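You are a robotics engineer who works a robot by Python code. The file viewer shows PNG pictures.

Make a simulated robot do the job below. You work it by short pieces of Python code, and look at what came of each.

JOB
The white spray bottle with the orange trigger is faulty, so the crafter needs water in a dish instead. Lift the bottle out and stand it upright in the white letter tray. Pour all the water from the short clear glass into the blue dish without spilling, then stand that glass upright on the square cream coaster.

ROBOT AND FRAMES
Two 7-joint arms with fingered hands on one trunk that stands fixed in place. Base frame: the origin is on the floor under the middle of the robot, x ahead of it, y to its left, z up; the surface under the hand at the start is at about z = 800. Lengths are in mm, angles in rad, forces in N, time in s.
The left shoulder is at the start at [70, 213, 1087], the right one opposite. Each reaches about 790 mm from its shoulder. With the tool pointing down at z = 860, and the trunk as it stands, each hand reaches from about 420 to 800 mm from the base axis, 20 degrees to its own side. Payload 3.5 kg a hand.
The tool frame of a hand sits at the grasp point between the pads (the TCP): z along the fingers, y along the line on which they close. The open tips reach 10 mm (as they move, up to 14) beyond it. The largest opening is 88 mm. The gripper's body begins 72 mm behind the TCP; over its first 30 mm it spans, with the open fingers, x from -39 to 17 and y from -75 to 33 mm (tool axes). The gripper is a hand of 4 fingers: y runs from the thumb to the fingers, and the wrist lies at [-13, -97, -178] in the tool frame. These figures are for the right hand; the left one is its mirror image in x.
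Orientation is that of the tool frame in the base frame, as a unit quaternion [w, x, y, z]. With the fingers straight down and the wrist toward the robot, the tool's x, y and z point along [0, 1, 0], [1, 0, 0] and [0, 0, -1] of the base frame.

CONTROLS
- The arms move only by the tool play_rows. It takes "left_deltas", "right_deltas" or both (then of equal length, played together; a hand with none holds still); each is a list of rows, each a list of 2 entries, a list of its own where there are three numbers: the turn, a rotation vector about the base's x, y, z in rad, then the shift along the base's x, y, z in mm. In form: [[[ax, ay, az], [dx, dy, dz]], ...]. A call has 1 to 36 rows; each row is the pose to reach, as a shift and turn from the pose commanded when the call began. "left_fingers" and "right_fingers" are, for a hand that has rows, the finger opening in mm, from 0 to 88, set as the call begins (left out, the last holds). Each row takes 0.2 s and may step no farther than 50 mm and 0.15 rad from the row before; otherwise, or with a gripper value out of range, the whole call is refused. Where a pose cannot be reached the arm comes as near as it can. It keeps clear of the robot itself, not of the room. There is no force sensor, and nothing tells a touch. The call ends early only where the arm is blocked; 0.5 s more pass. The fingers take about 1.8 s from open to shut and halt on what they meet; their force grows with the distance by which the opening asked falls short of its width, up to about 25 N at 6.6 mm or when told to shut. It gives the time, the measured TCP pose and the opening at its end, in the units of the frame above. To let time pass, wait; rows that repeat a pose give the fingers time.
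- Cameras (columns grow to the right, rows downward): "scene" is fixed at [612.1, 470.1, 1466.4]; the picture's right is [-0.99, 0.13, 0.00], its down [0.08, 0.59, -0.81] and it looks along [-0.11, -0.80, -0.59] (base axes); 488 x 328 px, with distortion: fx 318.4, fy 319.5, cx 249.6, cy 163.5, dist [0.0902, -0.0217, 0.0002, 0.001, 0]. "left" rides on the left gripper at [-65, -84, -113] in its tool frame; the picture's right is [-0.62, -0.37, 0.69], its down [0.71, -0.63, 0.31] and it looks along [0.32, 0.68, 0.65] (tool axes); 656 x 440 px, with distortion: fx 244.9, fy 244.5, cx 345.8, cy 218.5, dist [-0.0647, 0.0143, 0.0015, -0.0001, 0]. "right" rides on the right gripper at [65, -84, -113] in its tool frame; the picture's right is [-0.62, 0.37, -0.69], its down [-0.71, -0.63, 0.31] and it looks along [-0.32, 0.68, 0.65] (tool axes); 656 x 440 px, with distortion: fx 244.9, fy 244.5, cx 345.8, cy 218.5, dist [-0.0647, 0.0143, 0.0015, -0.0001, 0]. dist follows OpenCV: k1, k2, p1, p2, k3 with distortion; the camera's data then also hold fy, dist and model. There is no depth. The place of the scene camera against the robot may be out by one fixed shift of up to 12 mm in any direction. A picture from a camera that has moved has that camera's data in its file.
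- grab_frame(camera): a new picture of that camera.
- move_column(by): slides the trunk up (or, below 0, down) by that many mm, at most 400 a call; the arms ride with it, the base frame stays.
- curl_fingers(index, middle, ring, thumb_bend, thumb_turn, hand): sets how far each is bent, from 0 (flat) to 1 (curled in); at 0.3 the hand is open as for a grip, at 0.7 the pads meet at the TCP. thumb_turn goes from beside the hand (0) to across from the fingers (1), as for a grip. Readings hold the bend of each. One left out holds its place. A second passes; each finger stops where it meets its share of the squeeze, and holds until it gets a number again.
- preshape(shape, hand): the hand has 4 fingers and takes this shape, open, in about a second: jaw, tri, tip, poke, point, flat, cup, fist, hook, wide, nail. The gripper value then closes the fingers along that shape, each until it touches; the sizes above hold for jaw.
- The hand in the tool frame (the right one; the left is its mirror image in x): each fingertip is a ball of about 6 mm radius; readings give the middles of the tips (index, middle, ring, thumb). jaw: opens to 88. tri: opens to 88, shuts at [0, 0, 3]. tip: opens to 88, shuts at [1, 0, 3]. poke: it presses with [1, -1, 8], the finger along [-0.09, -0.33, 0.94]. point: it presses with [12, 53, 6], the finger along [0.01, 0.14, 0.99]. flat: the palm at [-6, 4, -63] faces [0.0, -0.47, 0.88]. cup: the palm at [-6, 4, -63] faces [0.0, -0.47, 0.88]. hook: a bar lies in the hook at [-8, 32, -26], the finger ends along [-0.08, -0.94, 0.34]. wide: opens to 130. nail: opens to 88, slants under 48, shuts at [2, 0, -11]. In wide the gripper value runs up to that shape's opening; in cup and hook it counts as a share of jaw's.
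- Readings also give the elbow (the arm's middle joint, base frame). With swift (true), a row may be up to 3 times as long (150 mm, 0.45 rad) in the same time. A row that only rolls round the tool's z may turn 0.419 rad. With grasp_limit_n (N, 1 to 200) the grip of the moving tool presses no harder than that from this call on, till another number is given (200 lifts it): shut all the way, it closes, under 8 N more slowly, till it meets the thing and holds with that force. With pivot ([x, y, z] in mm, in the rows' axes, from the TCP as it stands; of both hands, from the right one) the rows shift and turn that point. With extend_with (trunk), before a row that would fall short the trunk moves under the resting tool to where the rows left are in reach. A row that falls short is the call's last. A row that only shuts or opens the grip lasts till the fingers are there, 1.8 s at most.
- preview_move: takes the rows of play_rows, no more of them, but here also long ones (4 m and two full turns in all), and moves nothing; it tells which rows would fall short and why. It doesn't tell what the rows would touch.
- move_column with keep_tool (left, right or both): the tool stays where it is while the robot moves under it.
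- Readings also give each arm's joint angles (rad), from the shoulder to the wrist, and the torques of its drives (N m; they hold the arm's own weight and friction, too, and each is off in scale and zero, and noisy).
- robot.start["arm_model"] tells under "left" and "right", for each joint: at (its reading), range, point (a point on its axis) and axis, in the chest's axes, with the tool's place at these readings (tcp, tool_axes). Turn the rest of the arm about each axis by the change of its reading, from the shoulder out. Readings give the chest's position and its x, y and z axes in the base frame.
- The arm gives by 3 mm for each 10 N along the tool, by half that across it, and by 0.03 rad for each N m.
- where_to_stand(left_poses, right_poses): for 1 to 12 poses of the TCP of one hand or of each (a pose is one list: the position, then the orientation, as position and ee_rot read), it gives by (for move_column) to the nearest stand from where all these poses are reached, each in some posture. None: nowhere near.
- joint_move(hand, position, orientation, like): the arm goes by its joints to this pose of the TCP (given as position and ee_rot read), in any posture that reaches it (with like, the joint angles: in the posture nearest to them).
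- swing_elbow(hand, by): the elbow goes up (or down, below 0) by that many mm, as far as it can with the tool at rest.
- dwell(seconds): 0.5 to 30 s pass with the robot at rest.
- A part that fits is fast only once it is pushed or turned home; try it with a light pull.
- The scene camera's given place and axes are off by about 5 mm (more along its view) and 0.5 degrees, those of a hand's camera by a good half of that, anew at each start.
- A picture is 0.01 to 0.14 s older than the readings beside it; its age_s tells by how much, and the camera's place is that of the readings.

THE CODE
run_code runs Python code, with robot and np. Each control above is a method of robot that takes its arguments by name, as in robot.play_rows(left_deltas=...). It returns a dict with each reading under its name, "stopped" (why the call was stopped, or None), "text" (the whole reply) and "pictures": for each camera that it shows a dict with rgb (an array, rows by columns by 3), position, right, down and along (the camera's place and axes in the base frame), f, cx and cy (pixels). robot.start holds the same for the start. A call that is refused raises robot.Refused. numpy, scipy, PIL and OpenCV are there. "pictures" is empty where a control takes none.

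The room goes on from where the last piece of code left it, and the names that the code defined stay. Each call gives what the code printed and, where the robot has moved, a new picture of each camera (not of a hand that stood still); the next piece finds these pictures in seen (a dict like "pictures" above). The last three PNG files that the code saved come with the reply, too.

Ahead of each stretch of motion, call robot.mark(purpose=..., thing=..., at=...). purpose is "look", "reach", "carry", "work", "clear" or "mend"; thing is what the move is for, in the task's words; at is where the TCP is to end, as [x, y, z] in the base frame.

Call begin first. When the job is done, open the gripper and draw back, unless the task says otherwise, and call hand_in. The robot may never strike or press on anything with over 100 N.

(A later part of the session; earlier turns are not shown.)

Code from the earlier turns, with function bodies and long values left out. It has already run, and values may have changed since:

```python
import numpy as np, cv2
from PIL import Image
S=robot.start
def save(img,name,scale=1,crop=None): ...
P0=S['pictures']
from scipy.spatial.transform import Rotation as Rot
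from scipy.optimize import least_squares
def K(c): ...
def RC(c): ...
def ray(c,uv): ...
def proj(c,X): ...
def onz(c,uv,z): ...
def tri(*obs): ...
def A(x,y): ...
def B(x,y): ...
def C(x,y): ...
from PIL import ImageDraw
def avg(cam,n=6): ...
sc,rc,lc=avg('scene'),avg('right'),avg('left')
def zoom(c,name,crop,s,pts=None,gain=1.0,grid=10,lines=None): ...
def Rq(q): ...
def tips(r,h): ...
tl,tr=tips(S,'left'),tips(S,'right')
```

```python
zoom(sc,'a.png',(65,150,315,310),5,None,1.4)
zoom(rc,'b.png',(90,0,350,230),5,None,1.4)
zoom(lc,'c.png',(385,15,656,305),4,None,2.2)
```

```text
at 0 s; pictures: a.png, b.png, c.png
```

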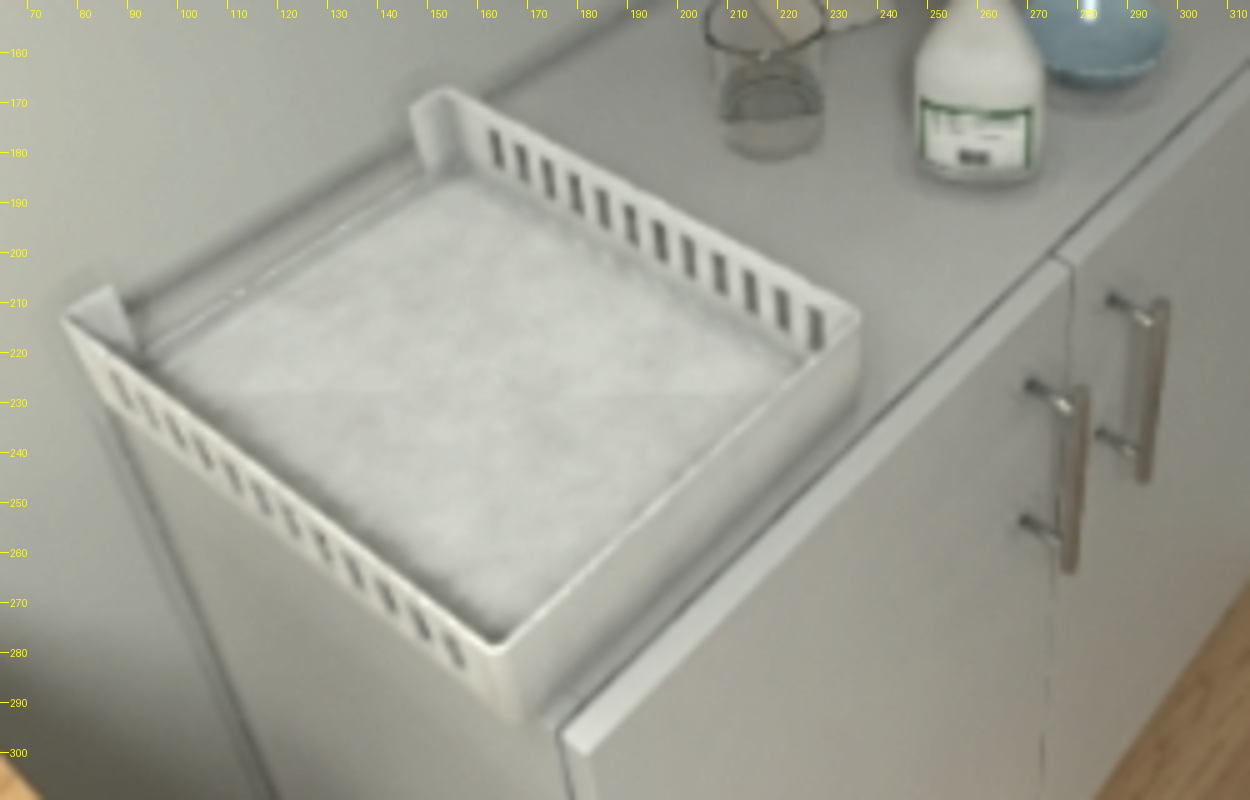

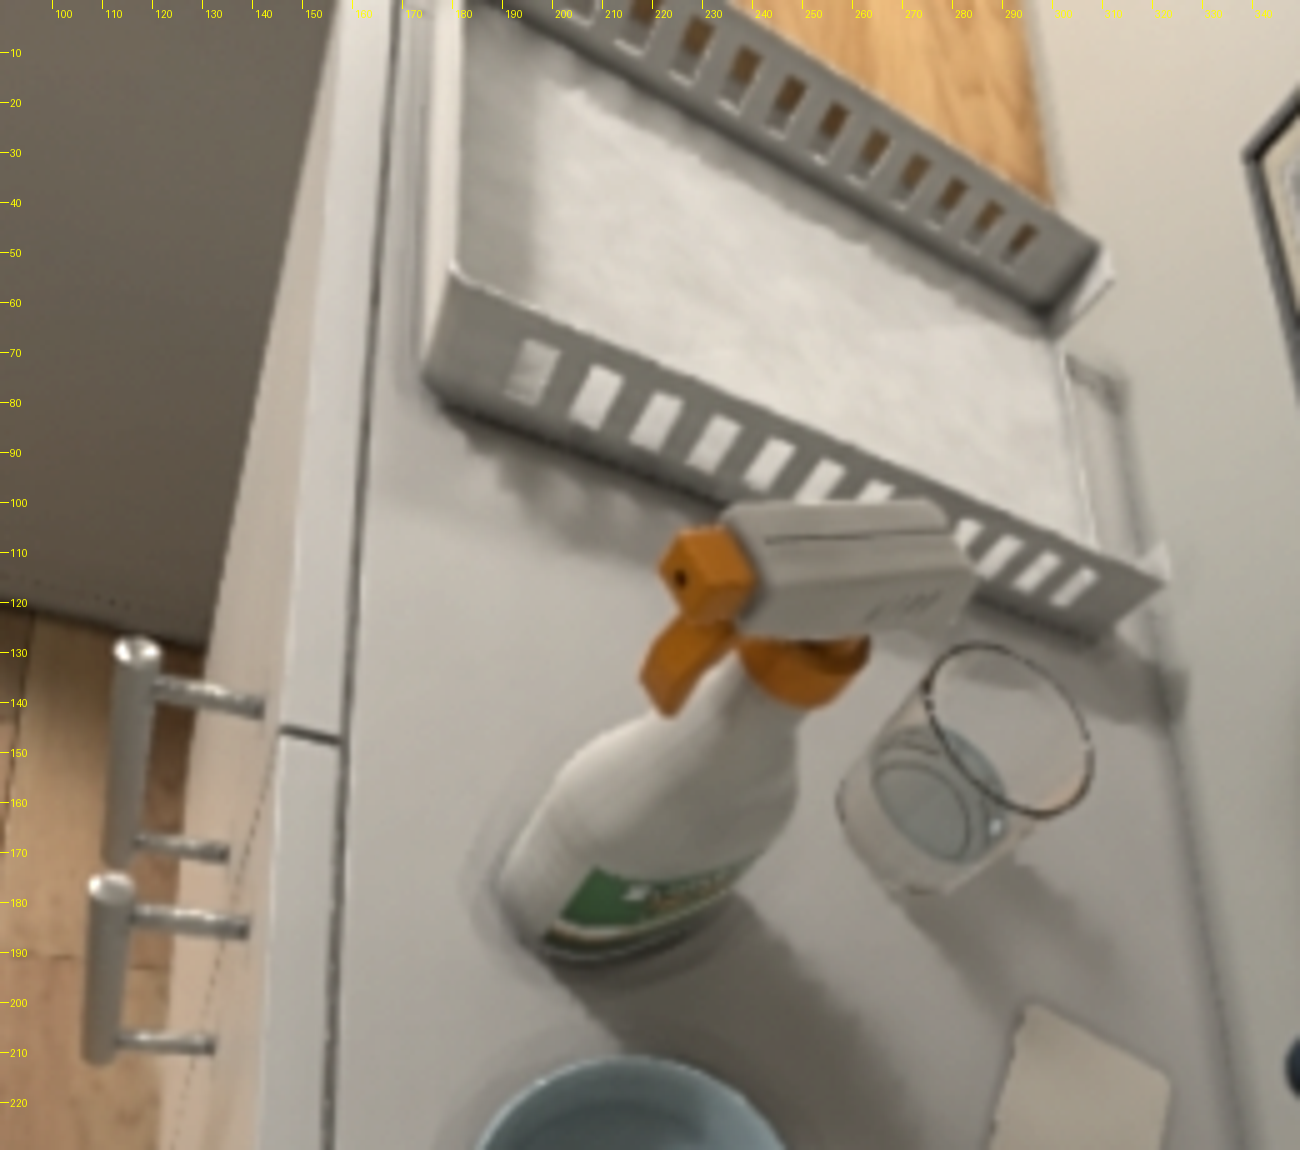

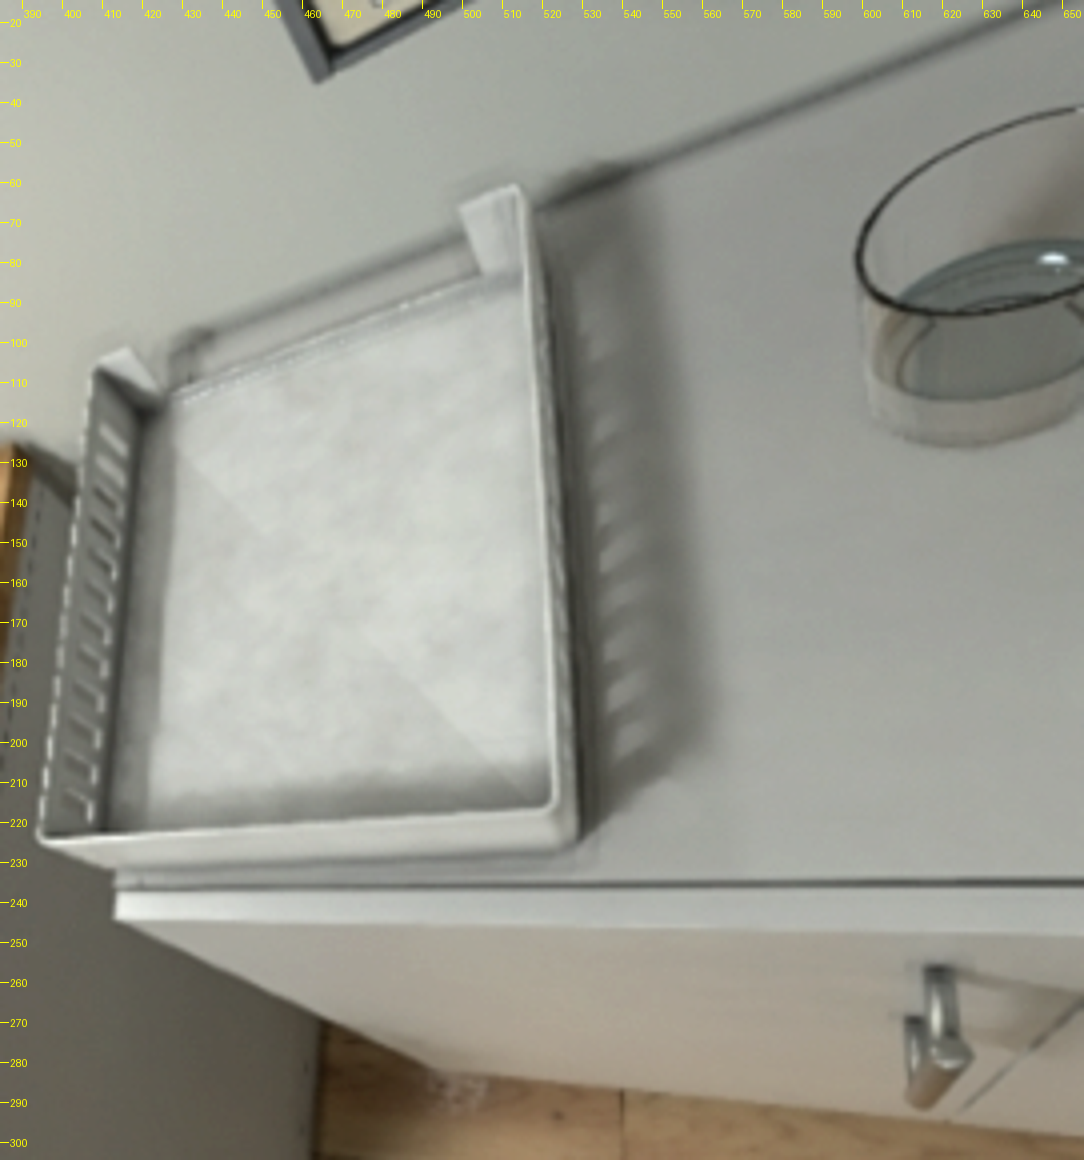

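```python
def Z(x0,y0,s): return lambda x,y:(x0+x/s-.5,y0+y/s-.5)
s1=Z(190,70,8); s2=Z(65,150,5); r1=Z(260,170,6); r2=Z(90,0,5); l1=Z(280,180,6); l2=Z(385,15,4); s3=Z(0,0,3); r3=Z(0,0,2)
obs={
 'coA':{'s':s1(351,567),'r':r1(354,464)},
 'coB':{'s':s1(436,657),'r':r1(163,374)},
 'coC':{'s':s1(198,616),'r':r1(388,272)},
 'gap_in':{'s':s1(682,1048),'r':r2(341,742)},
 'gap_out':{'s':s1(716,1070),'r':r2(279,729)},
 'noz':{'s':s1(738,458),'r':r2(681,578)},
 'cabR':{'s':s1(1143,600),'r':r3(312,793)},
 'doorR':{'s':s1(1176,618),'r':r3(276,832)},
 'doorL':{'s':s2(584,753),'l':l2(114,919)},
 'trFR':{'s':s2(858,315),'l':l2(553,803),'r':r2(456,272)},
 'trBR':{'s':s2(447,88),'l':l2(517,186),'r':r2(1165,581)},
 'trFL':{'s':s2(497,652),'l':l2(41,838)},
 'trBL':{'s':s2(63,320),'l':l2(93,370),'r':r2(1100,245)},
 'trBL2':{'s':s2(110,286),'l':l2(128,349),'r':r2(1114,274)},
 'trBR2':{'s':s2(411,108),'l':l2(459,206)},
 'h1top':{'s':s2(1082,391),'r':r2(137,651),'l':l2(951,1054)},
 'h2top':{'s':s2(1161,303),'r':r2(112,886)},
 'h1a':{'s':s2(1030,384),'r':r2(262,707),'l':l2(937,970)},
 'h1b':{'s':s2(1025,521),'r':r2(226,853)},
 'h2a':{'s':s2(1111,299),'r':r2(246,928)},
 'h2b':{'s':s2(1100,434),'r':r2(212,1046)},
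 'orgBL':{'s':s3(479,387),'r':r2(1243,156),'l':l2(317,83)},
}
known=[('s',tl[3],s1(948,421)),('s',tl[2],s1(517,501)),
 ('r',tr[0],(354,212.7)),('r',tr[1],(364.5,226)),('r',tr[2],(378,236.5)),('r',tr[3],(292,341.5)),
 ('l',tl[0],(339.5,215)),('l',tl[1],(329,228)),('l',tl[2],(315.5,238)),('l',tl[3],(402,344))]
cams0={'s':sc,'r':rc,'l':lc}
def adj(c,p):
    c=dict(c); R=RC(c); 
    c['position']=np.array(c['position'])+R.T@p[:3]
    R2=Rot.from_rotvec(p[3:6]).as_matrix()@R
    c['right'],c['down'],c['along']=R2; return c
names=list(obs)
X0=np.array([tri(*[(cams0[k],uv) for k,uv in obs[n].items()])[0] for n in names])
sig={'s':np.array([9,9,11,.009,.009,.009]),'r':np.array([3,3,3,.005,.005,.005]),'l':np.array([3,3,3,.005,.005,.005])}
def res(p):
    cs={k:adj(cams0[k],p[6*i:6*i+6]) for i,k in enumerate('srl')}
    X=p[18:].reshape(-1,3); r=[]
    for i,k in enumerate('srl'): r+=list(p[6*i:6*i+6]/sig[k])
    for n,x in zip(names,X):
        for k,uv in obs[n].items(): r+=list((proj(cs[k],x)[0]-uv)/0.6)
    for k,x,uv in known: r+=list((proj(cs[k],x)[0]-uv)/1.0)
    zz=[X[names.index(n)][2] for n in ['gap_in','gap_out','cabR','doorR','doorL']]
    r+=list((np.array(zz)-np.mean(zz))/1.5)
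    zz=[X[names.index(n)][2] for n in ['trFR','trBR','trFL','trBL','trBL2','trBR2']]
    r+=list((np.array(zz)-np.mean(zz))/1.5)
    return np.array(r)
sol=least_squares(res,np.r_[np.zeros(18),X0.ravel()],loss='soft_l1',x_scale='jac')
PC={k:sol.x[6*i:6*i+6] for i,k in enumerate('srl')}
for k in PC: print(k,PC[k][:3],np.degrees(PC[k][3:]).round(2).tolist())
cs={k:adj(cams0[k],PC[k]) for k in 'srl'}
LM=dict(zip(names,sol.x[18:].reshape(-1,3)))
for n in names: print(n,LM[n],[ (k,(proj(cs[k],LM[n])[0]-uv).round(1).tolist()) for k,uv in obs[n].items()])
for k,x,uv in known: print(k,proj(cs[k],x)[0]-uv)
```

```text
s [ -9.5  -8.2 -10.1] [0.21, 0.82, 0.23]
r [ 0.4 -2.   0.4] [-0.11, 0.08, 0.03]
l [-3.8 -2.6 -0.5] [-0.18, -0.09, 0.12]
coA [ 561.1 -602.1  799.1] [('s', [0.1, 0.1]), ('r', [0.1, -0.0])]
coB [ 527.1 -517.9  799. ] [('s', [0.2, 0.2]), ('r', [0.1, -0.0])]
coC [ 639.4 -564.5  804. ] [('s', [-0.4, -0.5]), ('r', [-0.4, 0.1])]
gap_in [ 460.3 -244.4  795.8] [('s', [0.1, -0.0]), ('r', [0.0, -0.0])]
gap_out [ 448.4 -231.5  795.3] [('s', [0.4, -0.1]), ('r', [0.1, -0.2])]
noz [ 435.7 -321.2 1013. ] [('s', [-0.3, -0.2]), ('r', [-0.1, 0.0])]
cabR [ 192.1 -516.9  796.9] [('s', [-1.8, 1.6]), ('r', [-0.0, 0.2])]
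doorR [ 168.1 -514.5  795.4] [('s', [0.4, -0.5]), ('r', [0.0, -0.1])]
doorL [730.3  49.8 796.4] [('s', [0.1, 0.2]), ('l', [0.1, -0.2])]
trFR [ 587.7 -141.1  863. ] [('s', [0.1, -0.1]), ('l', [-0.2, 0.6]), ('r', [0.4, 0.2])]
trBR [ 830.6 -376.   862.3] [('s', [0.2, 0.0]), ('l', [-0.0, 0.2]), ('r', [0.6, -0.1])]
trFL [760.8  38.2 862.6] [('s', [-0.5, -0.3]), ('l', [0.2, 0.6])]
trBL [1005.  -194.6  861.7] [('s', [0.2, 0.0]), ('l', [-0.1, -0.2]), ('r', [0.1, -0.3])]
trBL2 [ 988.  -216.   863.4] [('s', [-0.1, 0.0]), ('l', [-0.2, -0.1]), ('r', [-0.4, 0.5])]
trBR2 [ 851.4 -358.8  862.5] [('s', [-0.1, -0.3]), ('l', [0.0, 0.1])]
h1top [ 453.7 -171.2  751.9] [('s', [0.0, 0.1]), ('r', [0.0, -0.1]), ('l', [0.1, -0.1])]
h2top [ 388.2 -237.2  752.5] [('s', [0.3, 0.1]), ('r', [0.1, -0.0])]
h1a [ 480.1 -197.9  732.6] [('s', [-0.0, 0.1]), ('r', [-0.3, -0.0]), ('l', [0.0, -0.3])]
h1b [ 480.4 -197.1  603.2] [('s', [-0.3, -0.1]), ('r', [-0.2, 0.1])]
h2a [ 414.3 -264.3  732.8] [('s', [0.0, 0.0]), ('r', [0.0, -0.0])]
h2b [ 414.4 -263.5  602.5] [('s', [-0.0, -0.0]), ('r', [-0.0, 0.0])]
orgBL [ 773.1 -276.7 1049.2] [('s', [-0.2, 2.6]), ('r', [-0.3, -0.3]), ('l', [0.1, -0.5])]
s [ 0.  -0.4]
s [ 0.4 -0.2]
r [ 0.2 -0.1]
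r [-0.5 -1. ]
r [-0.2  1.1]
r [0.4 0.1]
l [0.1 0.4]
l [-0.3 -0.4]
l [0.1 0.4]
l [-0.2 -0.4]
at 0 s; pictures: none, as the robot has not moved
```

```python
def circ(cx,cy,z,r,n=200):
    t=np.linspace(0,2*np.pi,n); return np.c_[cx+r*np.cos(t),cy+r*np.sin(t),np.full(n,z)]
def fitcirc(views,p0,fixz=None):
    def rs(p):
        z=p[2] if fixz is None else fixz
        r=[]
        for c,pts in views:
            P=proj(c,circ(p[0],p[1],z,p[3],1500))
            for uv in pts:
                d=np.linalg.norm(P-uv,axis=1); i=d.argmin(); t=P[(i+1)%1499]-P[i-1 if i>0 else -2]; t/=np.linalg.norm(t)
                r.append(np.cross(np.r_[t,0],np.r_[np.array(uv)-P[i],0])[2])
        return r
    s=least_squares(rs,p0,diff_step=1e-4); return s.x,np.array(s.fun)
g_s=[s1(128,680),s1(322,677),s1(225,727),s1(165,718),s1(290,712),s1(160,633),s1(225,616),s1(295,633)]
g_r=[r2(926,690),r2(980,646),r2(1040,671),r2(1091,760),r2(1040,815),r2(975,785),r2(938,735),r2(1078,716)]
g_l=[l2(859,260),l2(880,297),l2(960,315),l2(1040,304),l2(900,194),l2(980,140),l2(1060,113)]
G,e=fitcirc([(cs['s'],g_s),(cs['r'],g_r),(cs['l'],g_l)],[620,-390,885,38]); print('glass',G,e)
d_s=[s1(868,690),s1(750,620),s1(750,761),s1(670,634),s1(830,641),s1(820,744),s1(690,750)]
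b4=lambda x,y:B(x,y)
d_r=[B(213,730),B(482,735),B(340,604),B(350,860),B(250,636),B(440,642),B(255,822),B(445,820)]
D,e=fitcirc([(cs['s'],d_s),(cs['r'],d_r)],[390,-425,835,60]); print('dish',D,e)
for z in [797,800]:
    print('glass base',fitcirc([(cs['s'],[s1(235,900),s1(170,876),s1(305,871)]),(cs['r'],[r2(838,800),r2(865,855),r2(915,892)]),(cs['l'],[l2(960,446),l2(890,432),l2(1040,432)])],[620,-390,800,35],z))
print('collar',tri((cs['s'],s1(570,550)),(cs['r'],r2(803,660))))
print('trig',tri((cs['s'],s1(680,600)),(cs['r'],r2(655,700))))
for n,uv in dict(A=r1(354,464),B=r1(163,374),C=r1(388,272),D=r1(213,178)).items(): print(n,onz(cs['r'],uv,801))
zoom(cs['s'],'a.png',(195,110,315,200),10,None,1.4,lines=[proj(cs['s'],circ(*G)),proj(cs['s'],circ(*D))])
zoom(cs['r'],'b.png',(170,90,330,290),6,None,1.4,lines=[proj(cs['r'],circ(*G)),proj(cs['r'],circ(*D))])
```

```text
glass [ 624.8 -387.2  889.5   39.2] [ 0.5 -0.3 -0.2  0.  -0.1  0.6  0.4 -0.3  0.1 -0.2  0.3  0.6  0.2 -0.1 -0.3  0.6  0.   0.3 -0.   0.2 -1.2 -0.3 -0. ]
dish [ 396.8 -429.2  832.1   53.9] [-0.8  0.   0.   0.1 -0.1 -1.   0.2 -0.4 -0.2  0.1  0.7  0.5  0.   0.3 -0.3]
glass base (array([ 626.6, -387.1,  800. ,   33.1]), array([-0.1, -0.2, -0.2,  0.1, -1.2,  0.3, -0.3,  0.1,  0.8]))
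glass base (array([ 626.3, -387.1, 1885.2,   34.6]), array([ 0.3, -0.1, -0.1, -0.1, -1. ,  0.3, -0.2, -0. ,  0.7]))
collar (array([ 492.4, -339.8,  965.7]), [0.8, 0.8])
trig (array([ 453.4, -324.9,  950.6]), [0.6, 0.6])
A [ 559.5 -601.2  801. ]
B [ 525.5 -517.2  801. ]
C [ 643.5 -566.3  801. ]
D [ 607.  -483.1  801. ]
at 0 s; pictures: a.png, b.png
```

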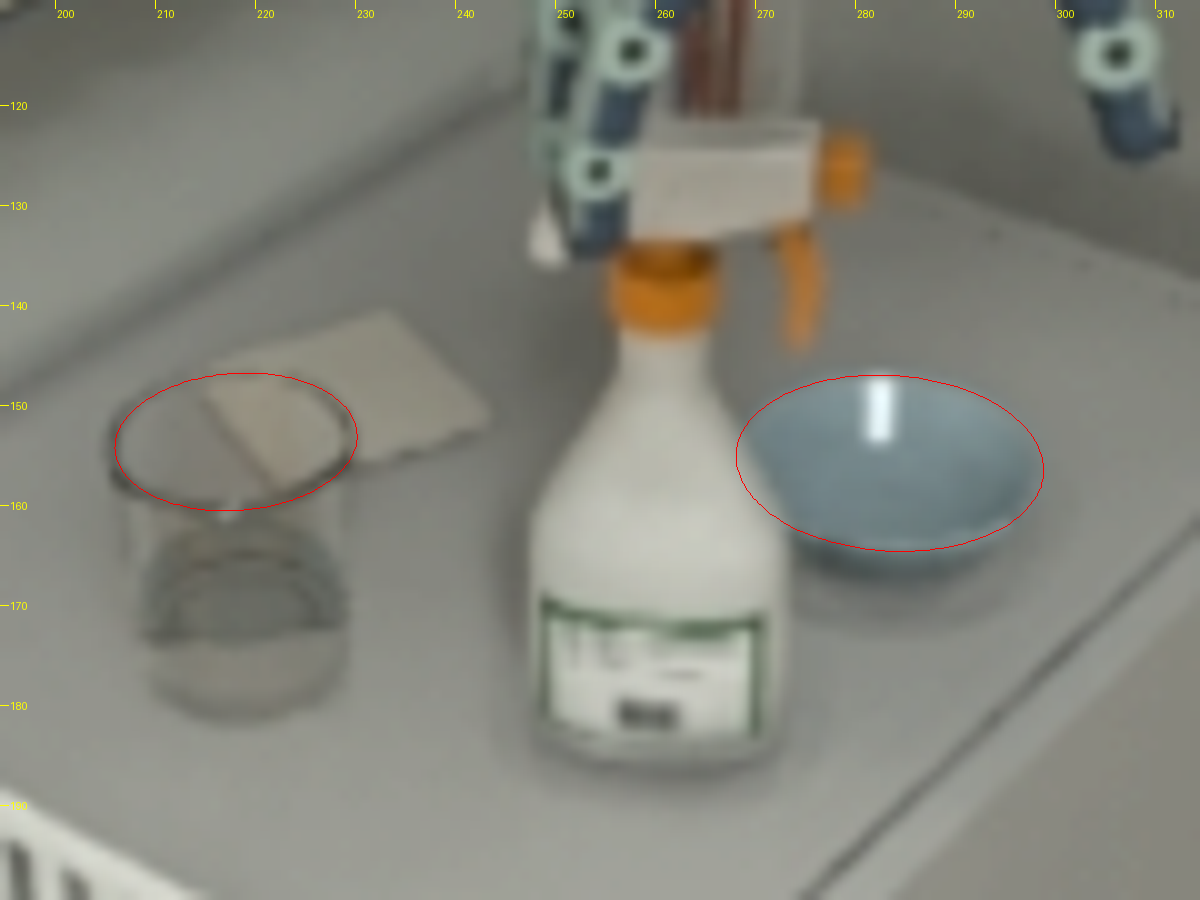

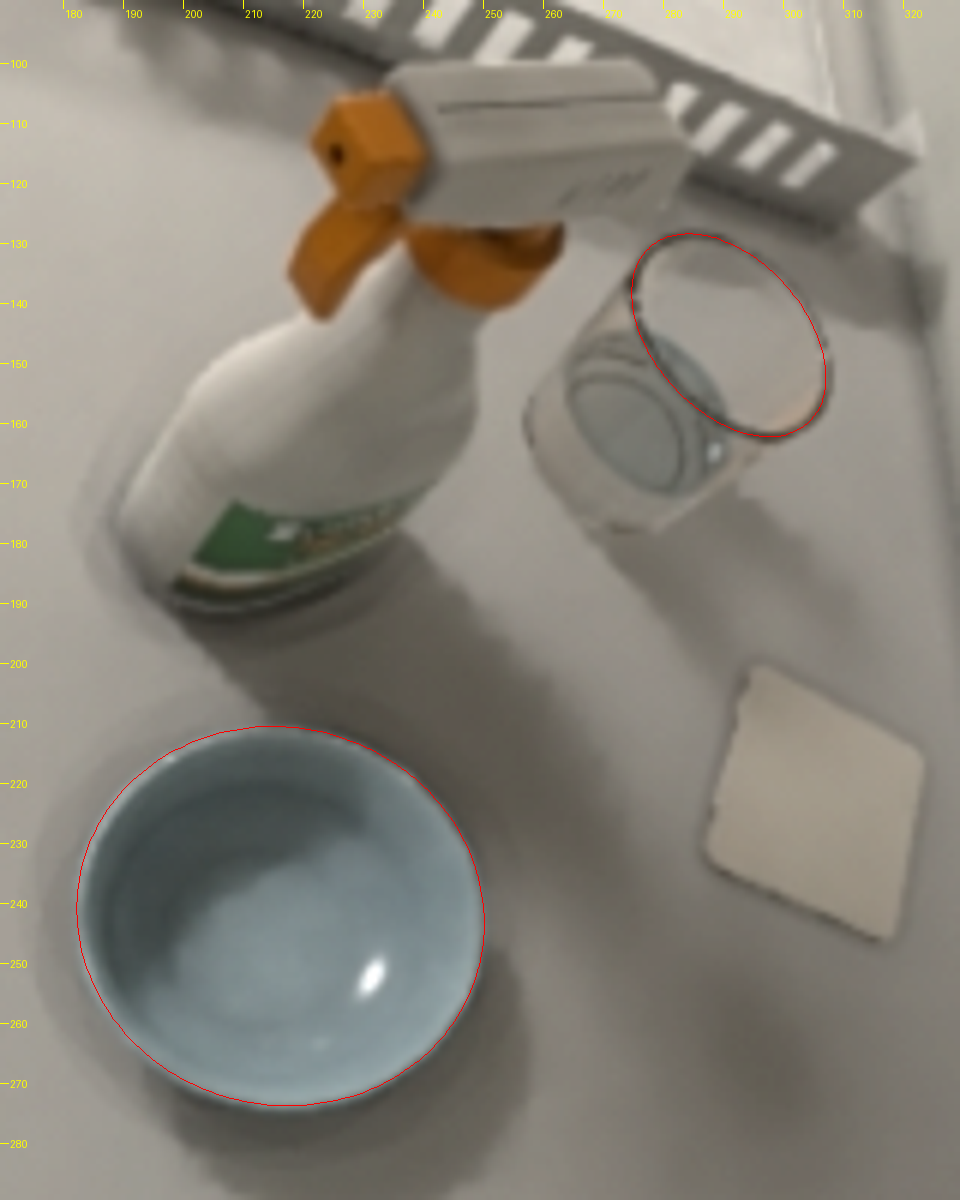

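```python
U=np.array([1,1,0])/2**.5; V=np.array([1,-1,0])/2**.5
def uv_(X): return np.array([X@U,X@V,X[2]])
for n in ['gap_in','cabR','doorR','doorL','trFR','trBR','trFL','trBL','orgBL']: print(n,uv_(LM[n]))
print('back edge r',[uv_(onz(cs['r'],p,797)) for p in [r1(420,20),r1(480,400),r1(535,700)]])
print('back edge l',[uv_(onz(cs['l'],p,797)) for p in [l2(700,150),l2(1000,22),l2(300,302)]])
print('side wall floor r',[uv_(onz(cs['r'],p,0)) for p in [r3(5,848),r3(120,805),r3(240,770)]])
print('side wall floor s',[uv_(onz(cs['s'],p,0)) for p in [s3(960,783),s3(1050,832),s3(1100,862)]])
print('org BR',uv_(tri((cs['s'],s3(755,250)),(cs['r'],r3(775,450)))[0]))
X,e=tri((cs['s'],s3(628,309)),(cs['r'],r3(722,216))); print('org mid',uv_(X),e)
print('jar base',onz(cs['r'],r1(275,850),800),uv_(onz(cs['r'],r1(275,850),800)))
zoom(cs['r'],'a.png',(180,90,320,200),10,None,1.4)
zoom(cs['s'],'b.png',(200,115,290,195),14,None,1.5)
zoom(cs['l'],'c.png',(580,30,656,135),10,None,2.4)
```

```text
gap_in [152.7 498.3 795.8]
cabR [-229.7  501.4  796.9]
doorR [-245.   482.6  795.4]
doorL [551.6 481.1 796.4]
trFR [315.8 515.4 863. ]
trBR [321.5 853.2 862.3]
trFL [565.  511.  862.6]
trBL [573.  848.3 861.7]
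orgBL [ 351.   742.3 1049.2]
back edge r [array([188.5, 905.7, 797. ]), array([ -1. , 901.4, 797. ]), array([-132.9,  902.7,  797. ])]
back edge l [array([249.7, 897.7, 797. ]), array([146.9, 901.4, 797. ]), array([459.4, 901.6, 797. ])]
side wall floor r [array([-334.4,  264.9,    0. ]), array([-329.2,  359.9,    0. ]), array([-332.6,  497.5,    0. ])]
side wall floor s [array([-328.5,  494.2,    0. ]), array([-335.8,  326.4,    0. ]), array([-334.7,  238.9,    0. ])]
org BR [ -51.9  751.1 1049. ]
org mid [ 158.3  747.4 1055.4] [0.5, 0.5]
jar base [ 419.3 -654.9  800. ] [-166.6  759.5  800. ]
at 0 s; pictures: a.png, b.png, c.png
```

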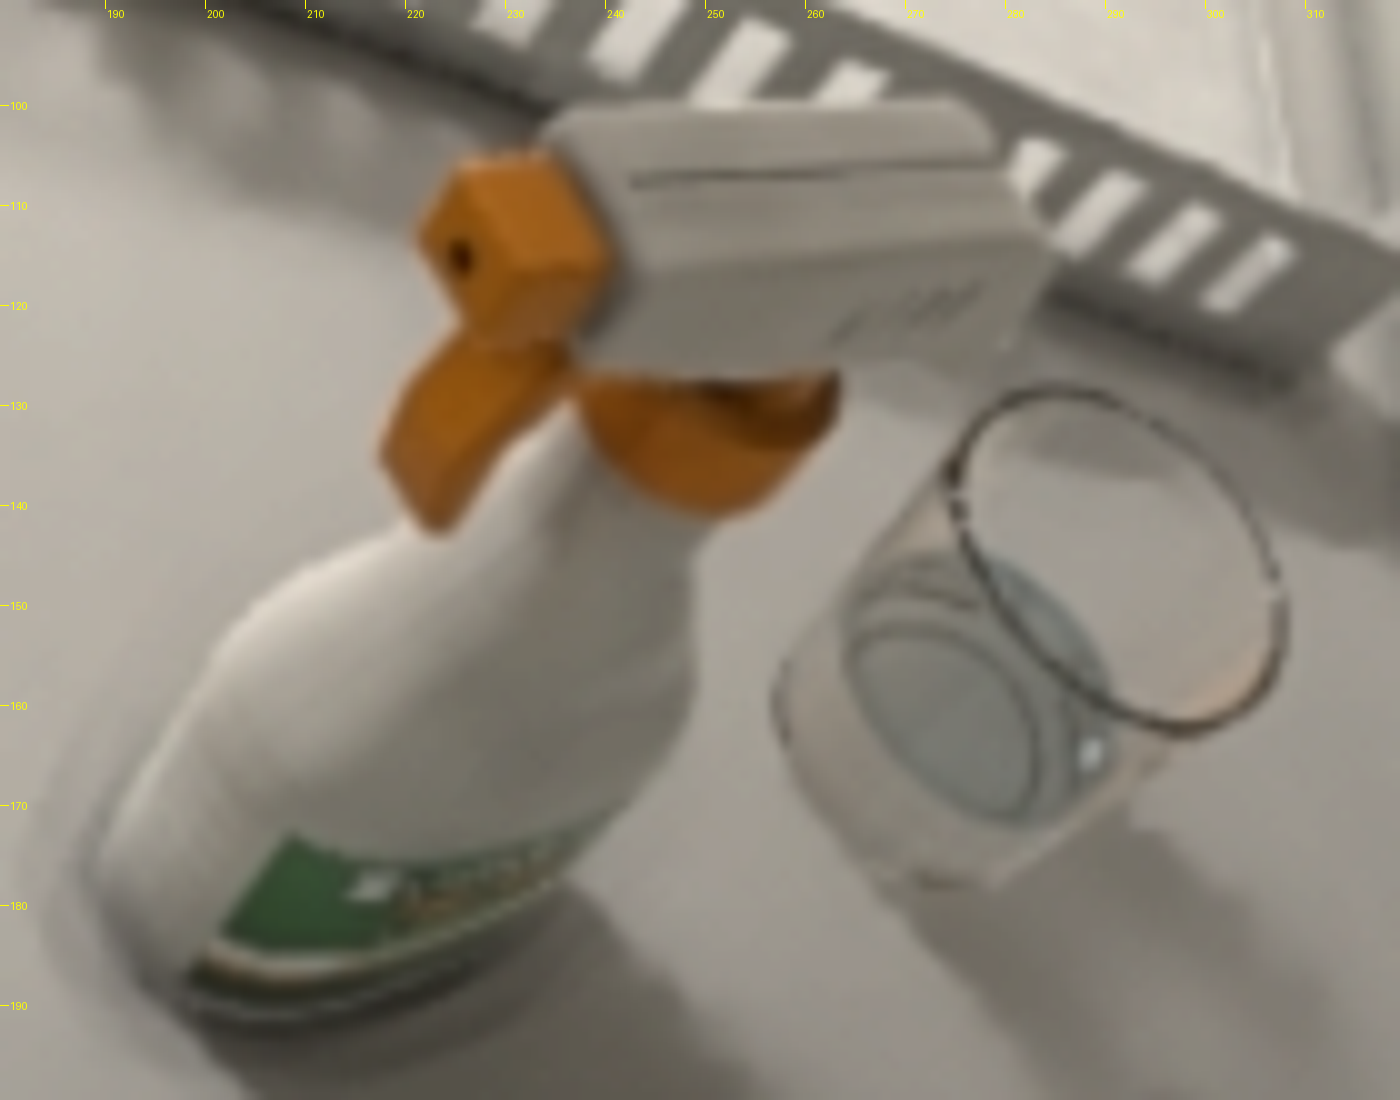

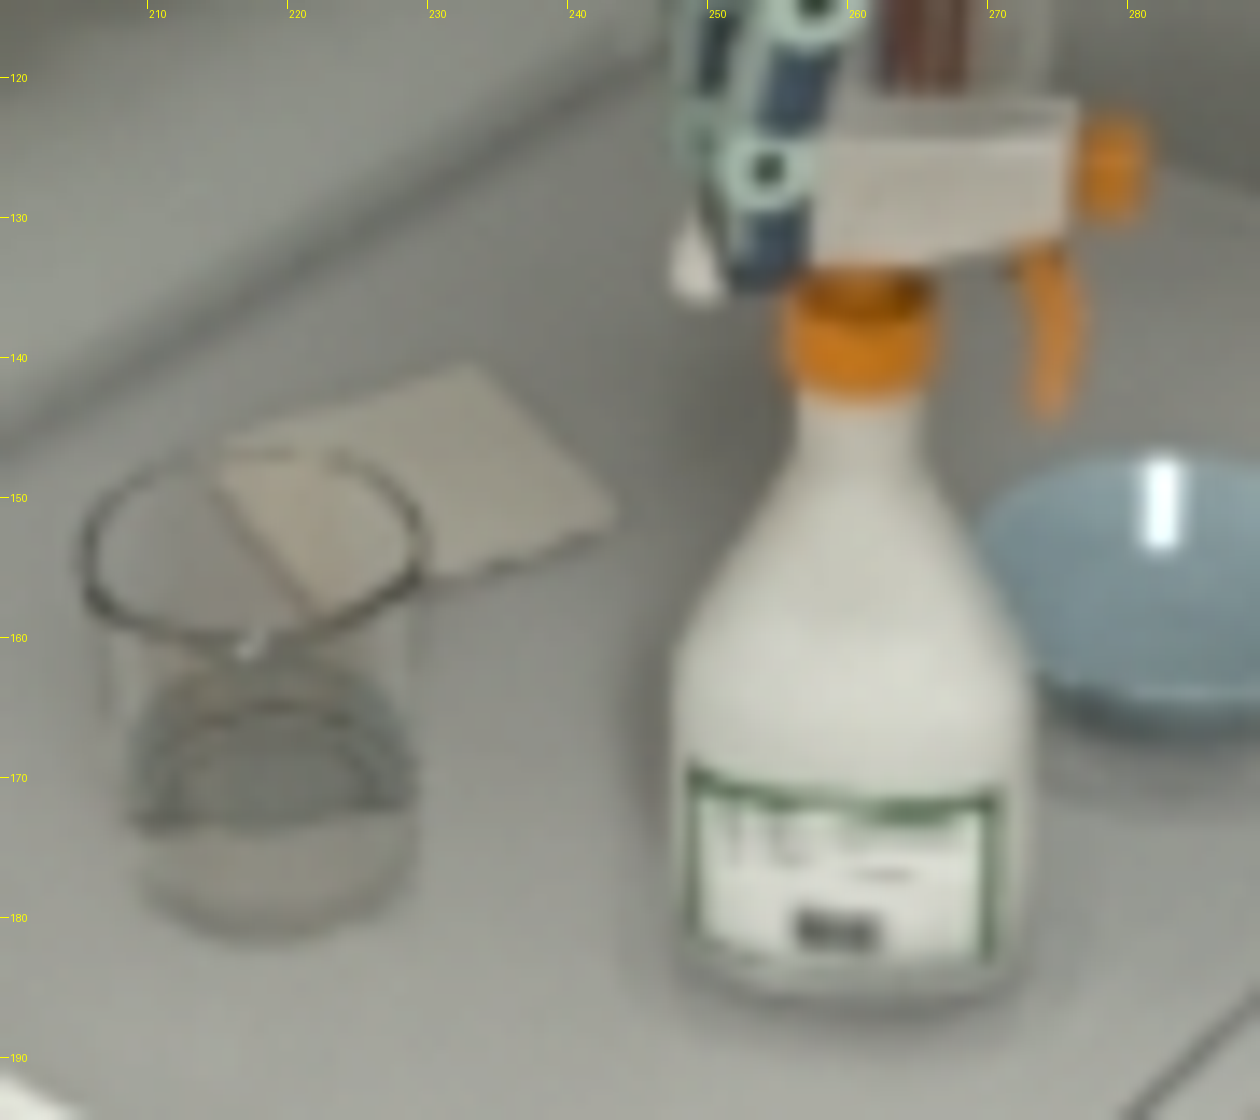

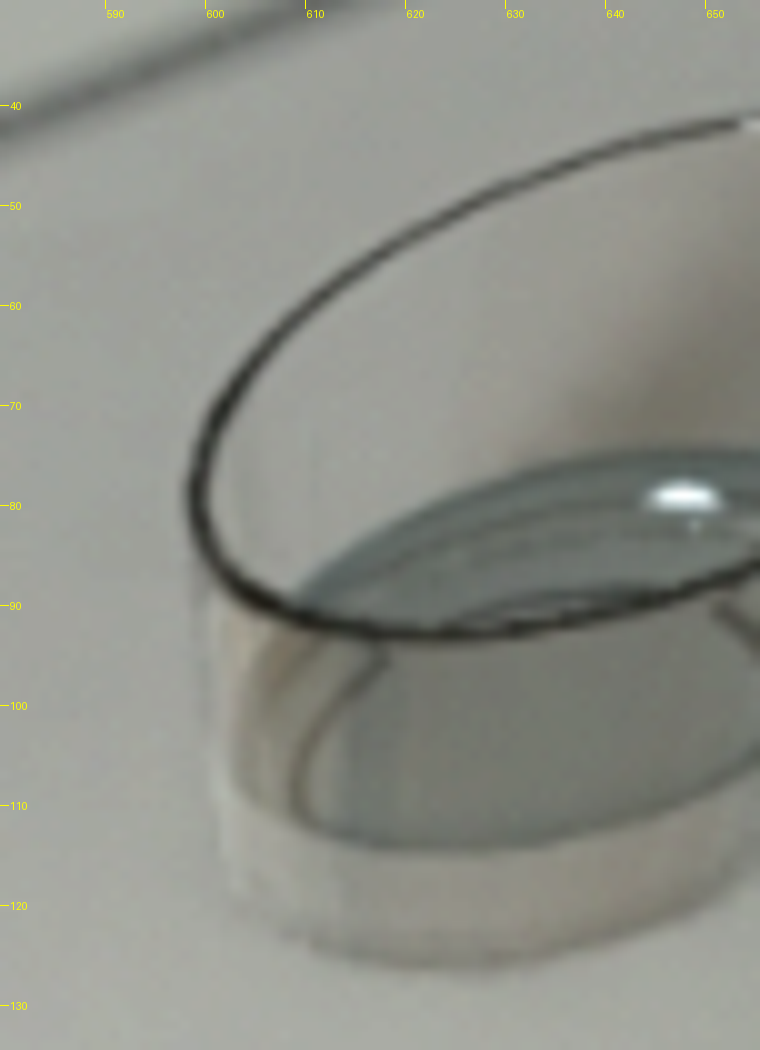

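```python
ra=Z(180,90,10); sb=Z(200,115,14); lcz=Z(580,30,10)
W,e=fitcirc([(cs['l'],[lcz(235,760),lcz(300,825),lcz(450,852),lcz(650,815),lcz(300,590),lcz(450,497),lcz(680,450)]),(cs['r'],[ra(845,640),ra(930,552),ra(1060,610),ra(1112,740),ra(1020,828),ra(900,755)])],[625,-387,830,34]); print('water',W,e)
# bottle head: top seam
def onplane(c,uv,p0,n):
    o,d=ray(c,uv); return o+d*((p0-o)@n)/(d@n)
for zt in [1022,1026,1030]:
    a,b=onz(cs['r'],ra(630,182),zt),onz(cs['r'],ra(990,162),zt); print(zt,a,b,np.degrees(np.arctan2(*(b-a)[1::-1])))
bc=np.array([492.4,-339.8,0]); hd=np.array([np.cos(np.radians(-18)),np.sin(np.radians(-18)),0]); hn=np.array([-hd[1],hd[0],0])
for nm,p in dict(top_far=(1000,100),top_near=(1000,140),bot=(880,265),botf=(1060,238),tail=(675,290),front=(1075,150)).items():
    off=-10 if nm=='top_far' else 13
    X=onplane(cs['s'],sb(*p),bc+hn*off,hn); print(nm,(X-bc)@hd,X[2])
for nm,p in dict(a=(660,265),b=(1040,238),c=(600,372),d=(880,365),e=(965,385)).items():
    X=onplane(cs['r'],ra(*p),bc-hn*13,hn); print(nm,(X-bc)@hd,X[2])
for p in [(672,700),(1035,700),(798,430),(922,430),(780,335),(940,335)]:
    X=onplane(cs['s'],sb(*p),bc,hn); print((X-bc)@hd,X[2])
print('base front',(onz(cs['s'],sb(860,1005),797)-bc)@hn,(onz(cs['r'],ra(330,1030),797)-bc)@hn)

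AM=S['arm_model']
CH=np.array(S['chest position']); CA=np.array(S['chest axes']).T
def fk(h,q,dz=0):
    m=AM[h]; R=np.eye(3); t=np.zeros(3); pts=[]; axs=[]
    for i in range(7):
        p=np.array(m['point'][i]); a=np.array(m['axis'][i]); a/=np.linalg.norm(a)
        pts.append(R@p+t); axs.append(R@a)
        Ri=Rot.from_rotvec(a*(q[i]-m['at'][i])).as_matrix()
        t=R@(p-Ri@p)+t; R=R@Ri
    T=R@np.array(m['tcp'])+t; RT=R@np.array(m['tool_axes']).T
    o=CH+[0,0,dz]
    return CA@T+o,CA@RT,np.array(pts)@CA.T+o,np.array(axs)@CA.T
for h in ['left','right']:
    T,R,pts,ax=fk(h,S[h+'_joint angles']); print(h,T,S[h+'_position'],pts[3],S[h+'_elbow'])
def ik(h,pos,R,q0,dz=0,w=0.002,qref=None):
    rg=np.array(AM[h]['range']); qref=np.array(q0 if qref is None else qref)
    def r(q):
        T,RT,_,_=fk(h,q,dz)
        return np.r_[(T-pos)/200,Rot.from_matrix(RT@R.T).as_rotvec(),w*(q-qref)]
    s=least_squares(r,np.clip(q0,rg[:,0]+.021,rg[:,1]-.021),bounds=(rg[:,0]+.02,rg[:,1]-.02))
    return s.x,np.linalg.norm(s.fun[:3])*200,np.linalg.norm(s.fun[3:6])
def ori(az,tilt,flip=False):
    az,tilt=np.radians([az,tilt]); zh=np.array([np.cos(az),np.sin(az),0])
    z=zh*np.cos(tilt)-np.array([0,0,1])*np.sin(tilt); y=np.array([np.sin(az),-np.cos(az),0])*(-1 if flip else 1)
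    return np.c_[np.cross(y,z),y,z]
def quat(R):
    q=Rot.from_matrix(R).as_quat(); return [float(q[3]),float(q[0]),float(q[1]),float(q[2])]
np.set_printoptions(precision=2)
for tilt in [35,45,55,65]:
    q=S['left_joint angles']
    for pos,az in [((492,-340,1002),-18),((600,-220,1090),-5),((715,-115,1008),10)]:
        q,e1,e2=ik('left',np.array(pos),ori(az,tilt),q); print(tilt,pos,q,round(e1,1),round(e2,3),fk('left',q)[2][3])
```

```text
water [ 626.2 -387.6  831.3   34.4] [-0.1  0.2  0.2  0.3 -0.1  0.3  0.1 -0.2 -0.3  0.1 -0.5  0.2 -0.7]
1022 [ 455.5 -325.  1022. ] [ 510.2 -342.5 1022. ] -17.688564697701576
1026 [ 451.4 -326.4 1026. ] [ 505.2 -343.5 1026. ] -17.68856469770159
1030 [ 447.4 -327.8 1030. ] [ 500.2 -344.6 1030. ] -17.688564697701608
top_far -27.0638826031347 1020.3347085017343
top_near -30.212507167775158 1023.9539507514764
bot -5.9356252881643785 991.6175572667426
botf -43.54509121506916 1002.2463431848279
tail 38.178077180400464 980.5425814874466
front -45.69839357796664 1023.2182893060449
a -48.39394997916689 1029.8465671686804
b 11.380407645750086 1029.0949064038746
c -45.7357460070942 1007.2749324195497
d 2.1138655506296185 1000.2488260307641
e 23.598127510178728 991.2144303978105
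42.560171571948885 861.6589991861397
-41.738795920440495 873.3611578066814
13.491852237548914 939.6494050379641
-14.061201977079719 942.9799466900924
17.662843464664192 963.6851289913504
-17.360604524128327 967.7104310551545
base front 23.753878046279635 -24.3057772913601
left [ 505.3  -15.9 1199.3] [509.2, -16.8, 1198.6] [ 195.3  150.7 1347.8] [196.5, 151.6, 1349.9]
right [ 304.5 -469.5 1138.3] [307.5, -470.2, 1137.4] [ 125.2 -246.2 1375.8] [124.1, -244.3, 1374.3]
35 (492, -340, 1002) [ 1.74 -0.38  1.62  1.09  0.61  0.28 -2.41] 1.8 0.008 [ 328.69   75.99 1132.77]
35 (600, -220, 1090) [ 1.9  -0.17  1.7   1.    0.79  0.18 -2.38] 0.0 0.0 [ 339.14  133.85 1181.78]
35 (715, -115, 1008) [ 1.73 -0.1   1.55  0.78  0.61  0.2  -2.48] 0.0 0.0 [ 356.7   154.2  1132.34]
45 (492, -340, 1002) [ 1.83 -0.38  1.55  1.02  0.63  0.06 -2.23] 10.4 0.048 [ 323.81   75.97 1154.59]
45 (600, -220, 1090) [ 2.02 -0.28  1.54  0.75  0.81 -0.17 -2.23] 0.0 0.0 [ 318.53  103.08 1204.69]
45 (715, -115, 1008) [ 1.82 -0.28  1.32  0.42  0.67 -0.21 -2.27] 0.0 0.0 [ 338.58  103.54 1147.23]
55 (492, -340, 1002) [ 1.91 -0.38  1.47  0.97  0.6  -0.15 -2.06] 19.7 0.094 [ 319.2    76.1  1170.15]
55 (600, -220, 1090) [ 2.18 -0.38  0.93  0.66  0.32 -0.68 -1.59] 1.8 0.009 [ 297.21   81.33 1223.93]
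55 (715, -115, 1008) [ 1.83 -0.38  0.41  0.24 -0.01 -0.75 -1.26] 3.4 0.014 [ 337.16   92.13 1129.32]
65 (492, -340, 1002) [ 1.96 -0.38  1.37  0.93  0.53 -0.35 -1.89] 29.4 0.143 [ 315.86   76.48 1180.07]
65 (600, -220, 1090) [ 2.15 -0.38  0.82  0.58  0.14 -0.85 -1.37] 12.4 0.062 [ 302.77   83.11 1216.08]
65 (715, -115, 1008) [ 1.81 -0.36  0.48  0.2   0.   -0.86 -1.23] 16.8 0.075 [ 339.37   95.77 1125.34]
at 0 s; pictures: none, as the robot has not moved
```

```python
rgR=np.array(AM['right']['range'])
def margin(q): return np.minimum(q-rgR[:,0],rgR[:,1]-q).min()
def follow(poses,q,dz=0,n=8,show=True,w=0.002):
    T,R,_,_=fk('right',q,dz); out=[]
    for nm,pos,R1 in poses:
        rv=Rot.from_matrix(R1@R.T).as_rotvec(); worst=0
        for i in range(1,n+1):
            q,e1,e2=ik('right',T+(np.array(pos)-T)*i/n,Rot.from_rotvec(rv*i/n).as_matrix()@R,q,dz,w); worst=max(worst,e1)
        T,R=np.array(pos,float),R1; P=fk('right',q,dz)[2]
        if show: print(f'{nm:10s}',q,'err',round(worst,1),'elb',P[3].round(),'u',round(P[3]@U),'wr',P[5].round(),'J5',P[4].round())
        out.append(q)
    return out
def pourpose(Rg,yaw,paz,phi,lip,hg=55,H=92.5,rr=40,back=5):
    # Rg: upright grasp orientation; yaw deg; paz pour azimuth deg; phi tilt deg; lip world point
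    Ry=Rot.from_euler('z',yaw,degrees=True).as_matrix()@Rg
    p=np.array([np.cos(np.radians(paz)),np.sin(np.radians(paz)),0]); ax=np.cross([0,0,1],p)
    Rt=Rot.from_rotvec(ax*np.radians(phi)).as_matrix()
    zh=Ry[:,2]*[1,1,0]; zh/=np.linalg.norm(zh)
    off=-p*rr+np.array([0,0,hg-H])+zh*back
    return np.array(lip)+Rt@off, Rt@Ry
for dz in [0,120]:
    print('dz',dz)
    Rg=ori(20,20)
    poses=[('bottle',(492,-340,1012),ori(-18,45)),('lift',(540,-300,1100),ori(-5,45)),('tray',(745,-125,1095),ori(45,45)),('tray',(745,-125,1015),ori(45,45)),
     ('pre',(530,-400,930),ori(20,20)),('glass',(630,-385,852),Rg)]
    for phi in [0,60,85,110]:
        pos,R=pourpose(Rg,-20,30,phi,(390,-433,{0:930,60:885,85:865,110:860}[phi])); poses.append((f'pour{phi}',pos,R))
    poses.append(('up',)+pourpose(Rg,-20,30,0,(450,-450,930)))
    poses.append(('coaster',(589,-542,856),ori(0,20)))
    follow(poses,np.array(S['right_joint angles']),dz)
```

```text
dz 0
bottle     [ 2.71 -0.38 -0.07  2.16  0.55 -0.19  2.11] err 2.4 elb [ 210. -105. 1325.] u 74 wr [ 394. -206. 1129.] J5 [ 356. -155. 1164.]
lift       [ 2.89 -0.36 -0.08  1.98  0.44 -0.3   1.79] err 0.0 elb [ 168. -112. 1347.] u 40 wr [ 414. -192. 1217.] J5 [ 362. -149. 1243.]
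tray       [ 2.37 -0.18 -0.08  1.12 -0.02 -0.29  1.25] err 0.0 elb [ 293. -162. 1275.] u 93 wr [ 581. -152. 1212.] J5 [ 513. -154. 1234.]
tray       [ 2.27 -0.2  -0.08  1.21  0.   -0.1   1.26] err 0.0 elb [ 311. -157. 1250.] u 109 wr [ 581. -152. 1132.] J5 [ 518. -151. 1167.]
pre        [ 2.22  0.19 -0.66  2.15 -0.84  1.13  0.91] err 0.0 elb [ 311. -287. 1242.] u 17 wr [ 336. -368.  979.] J5 [ 314. -390. 1044.]
glass      [ 2.01  0.42 -0.1   1.69 -0.14  1.01  1.14] err 0.0 elb [ 325. -336. 1174.] u -8 wr [ 436. -353.  901.] J5 [ 412. -358.  969.]
pour0      [ 1.12 -0.27 -1.51  2.49 -1.45  1.71  1.72] err 4.3 elb [ 332. -164.  958.] u 119 wr [ 190. -360.  937.] J5 [ 227. -357.  999.]
pour60     [ 2.42  0.94 -0.38  2.49 -1.45  1.88 -1.44] err 23.8 elb [ 198. -458. 1193.] u -184 wr [ 271. -320. 1006.] J5 [ 215. -364.  991.]
pour85     [ 2.95  1.56 -0.32  2.45 -0.47  1.99 -1.7 ] err 11.3 elb [  95. -508. 1074.] u -292 wr [ 289. -307. 1000.] J5 [ 237. -356.  992.]
pour110    [ 2.95  1.87 -0.04  2.38  0.11  1.99 -1.95] err 31.7 elb [  81. -495.  996.] u -293 wr [ 308. -306.  993.] J5 [ 258. -359.  996.]
up         [ 2.49  2.28  0.2   2.34 -0.79  0.96 -1.25] err 22.1 elb [ -21. -441.  920.] u -326 wr [ 249. -373.  941.] J5 [ 188. -363.  904.]
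coaster    [ 2.95  1.99 -0.02  1.73 -0.15  0.7  -0.53] err 44.0 elb [  75. -482.  961.] u -288 wr [ 365. -468.  915.] J5 [ 293. -474.  916.]
dz 120
bottle     [ 2.32 -0.38 -0.07  2.12  0.64  0.03  2.38] err 2.8 elb [ 290. -105. 1373.] u 131 wr [ 394. -206. 1129.] J5 [ 370. -152. 1170.]
lift       [ 2.6  -0.37 -0.04  2.08  0.52 -0.02  2.04] err 0.0 elb [ 237. -108. 1428.] u 91 wr [ 414. -192. 1217.] J5 [ 376. -145. 1257.]
tray       [ 2.19 -0.23 -0.13  1.22 -0.02 -0.01  1.31] err 0.0 elb [ 321. -149. 1351.] u 122 wr [ 581. -152. 1212.] J5 [ 521. -150. 1252.]
tray       [ 2.02 -0.24 -0.14  1.19  0.03  0.12  1.32] err 0.0 elb [ 342. -148. 1305.] u 137 wr [ 581. -152. 1132.] J5 [ 527. -148. 1179.]
pre        [ 1.82  0.13 -0.46  1.93 -0.17  1.37  1.61] err 0.0 elb [ 358. -263. 1253.] u 68 wr [ 336. -368.  979.] J5 [ 346. -352. 1049.]
glass      [ 1.57  0.27 -0.11  1.34  0.05  1.06  1.52] err 0.0 elb [ 353. -295. 1178.] u 42 wr [ 436. -353.  901.] J5 [ 423. -337.  970.]
pour0      [ 1.71  0.66 -0.19  2.18  0.12  1.79  1.58] err 0.0 elb [ 302. -398. 1211.] u -68 wr [ 189. -356.  941.] J5 [ 225. -365. 1003.]
pour60     [ 1.85  1.42  0.33  2.31 -0.31  1.74 -0.73] err 0.0 elb [ 130. -503. 1195.] u -264 wr [ 256. -317. 1008.] J5 [ 216. -369. 1039.]
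pour85     [ 0.38  1.3   2.09  2.19 -0.03  1.99 -1.22] err 0.7 elb [ 121. -491. 1115.] u -261 wr [ 305. -290. 1002.] J5 [ 263. -344. 1024.]
pour110    [ 0.54  1.23  1.99  2.07 -0.    1.99 -1.64] err 21.3 elb [ 144. -482. 1106.] u -239 wr [ 339. -291.  995.] J5 [ 295. -343. 1018.]
up         [1.58 0.91 0.42 1.95 1.35 1.66 2.23] err 10.0 elb [ 260. -440. 1181.] u -127 wr [ 249. -373.  941.] J5 [ 298. -342.  984.]
coaster    [ 1.45  0.26 -0.34  1.19  0.45  0.82  2.2 ] err 0.0 elb [ 347. -300. 1145.] u 33 wr [ 418. -445.  905.] J5 [ 413. -391.  952.]
at 0 s; pictures: none, as the robot has not moved
```

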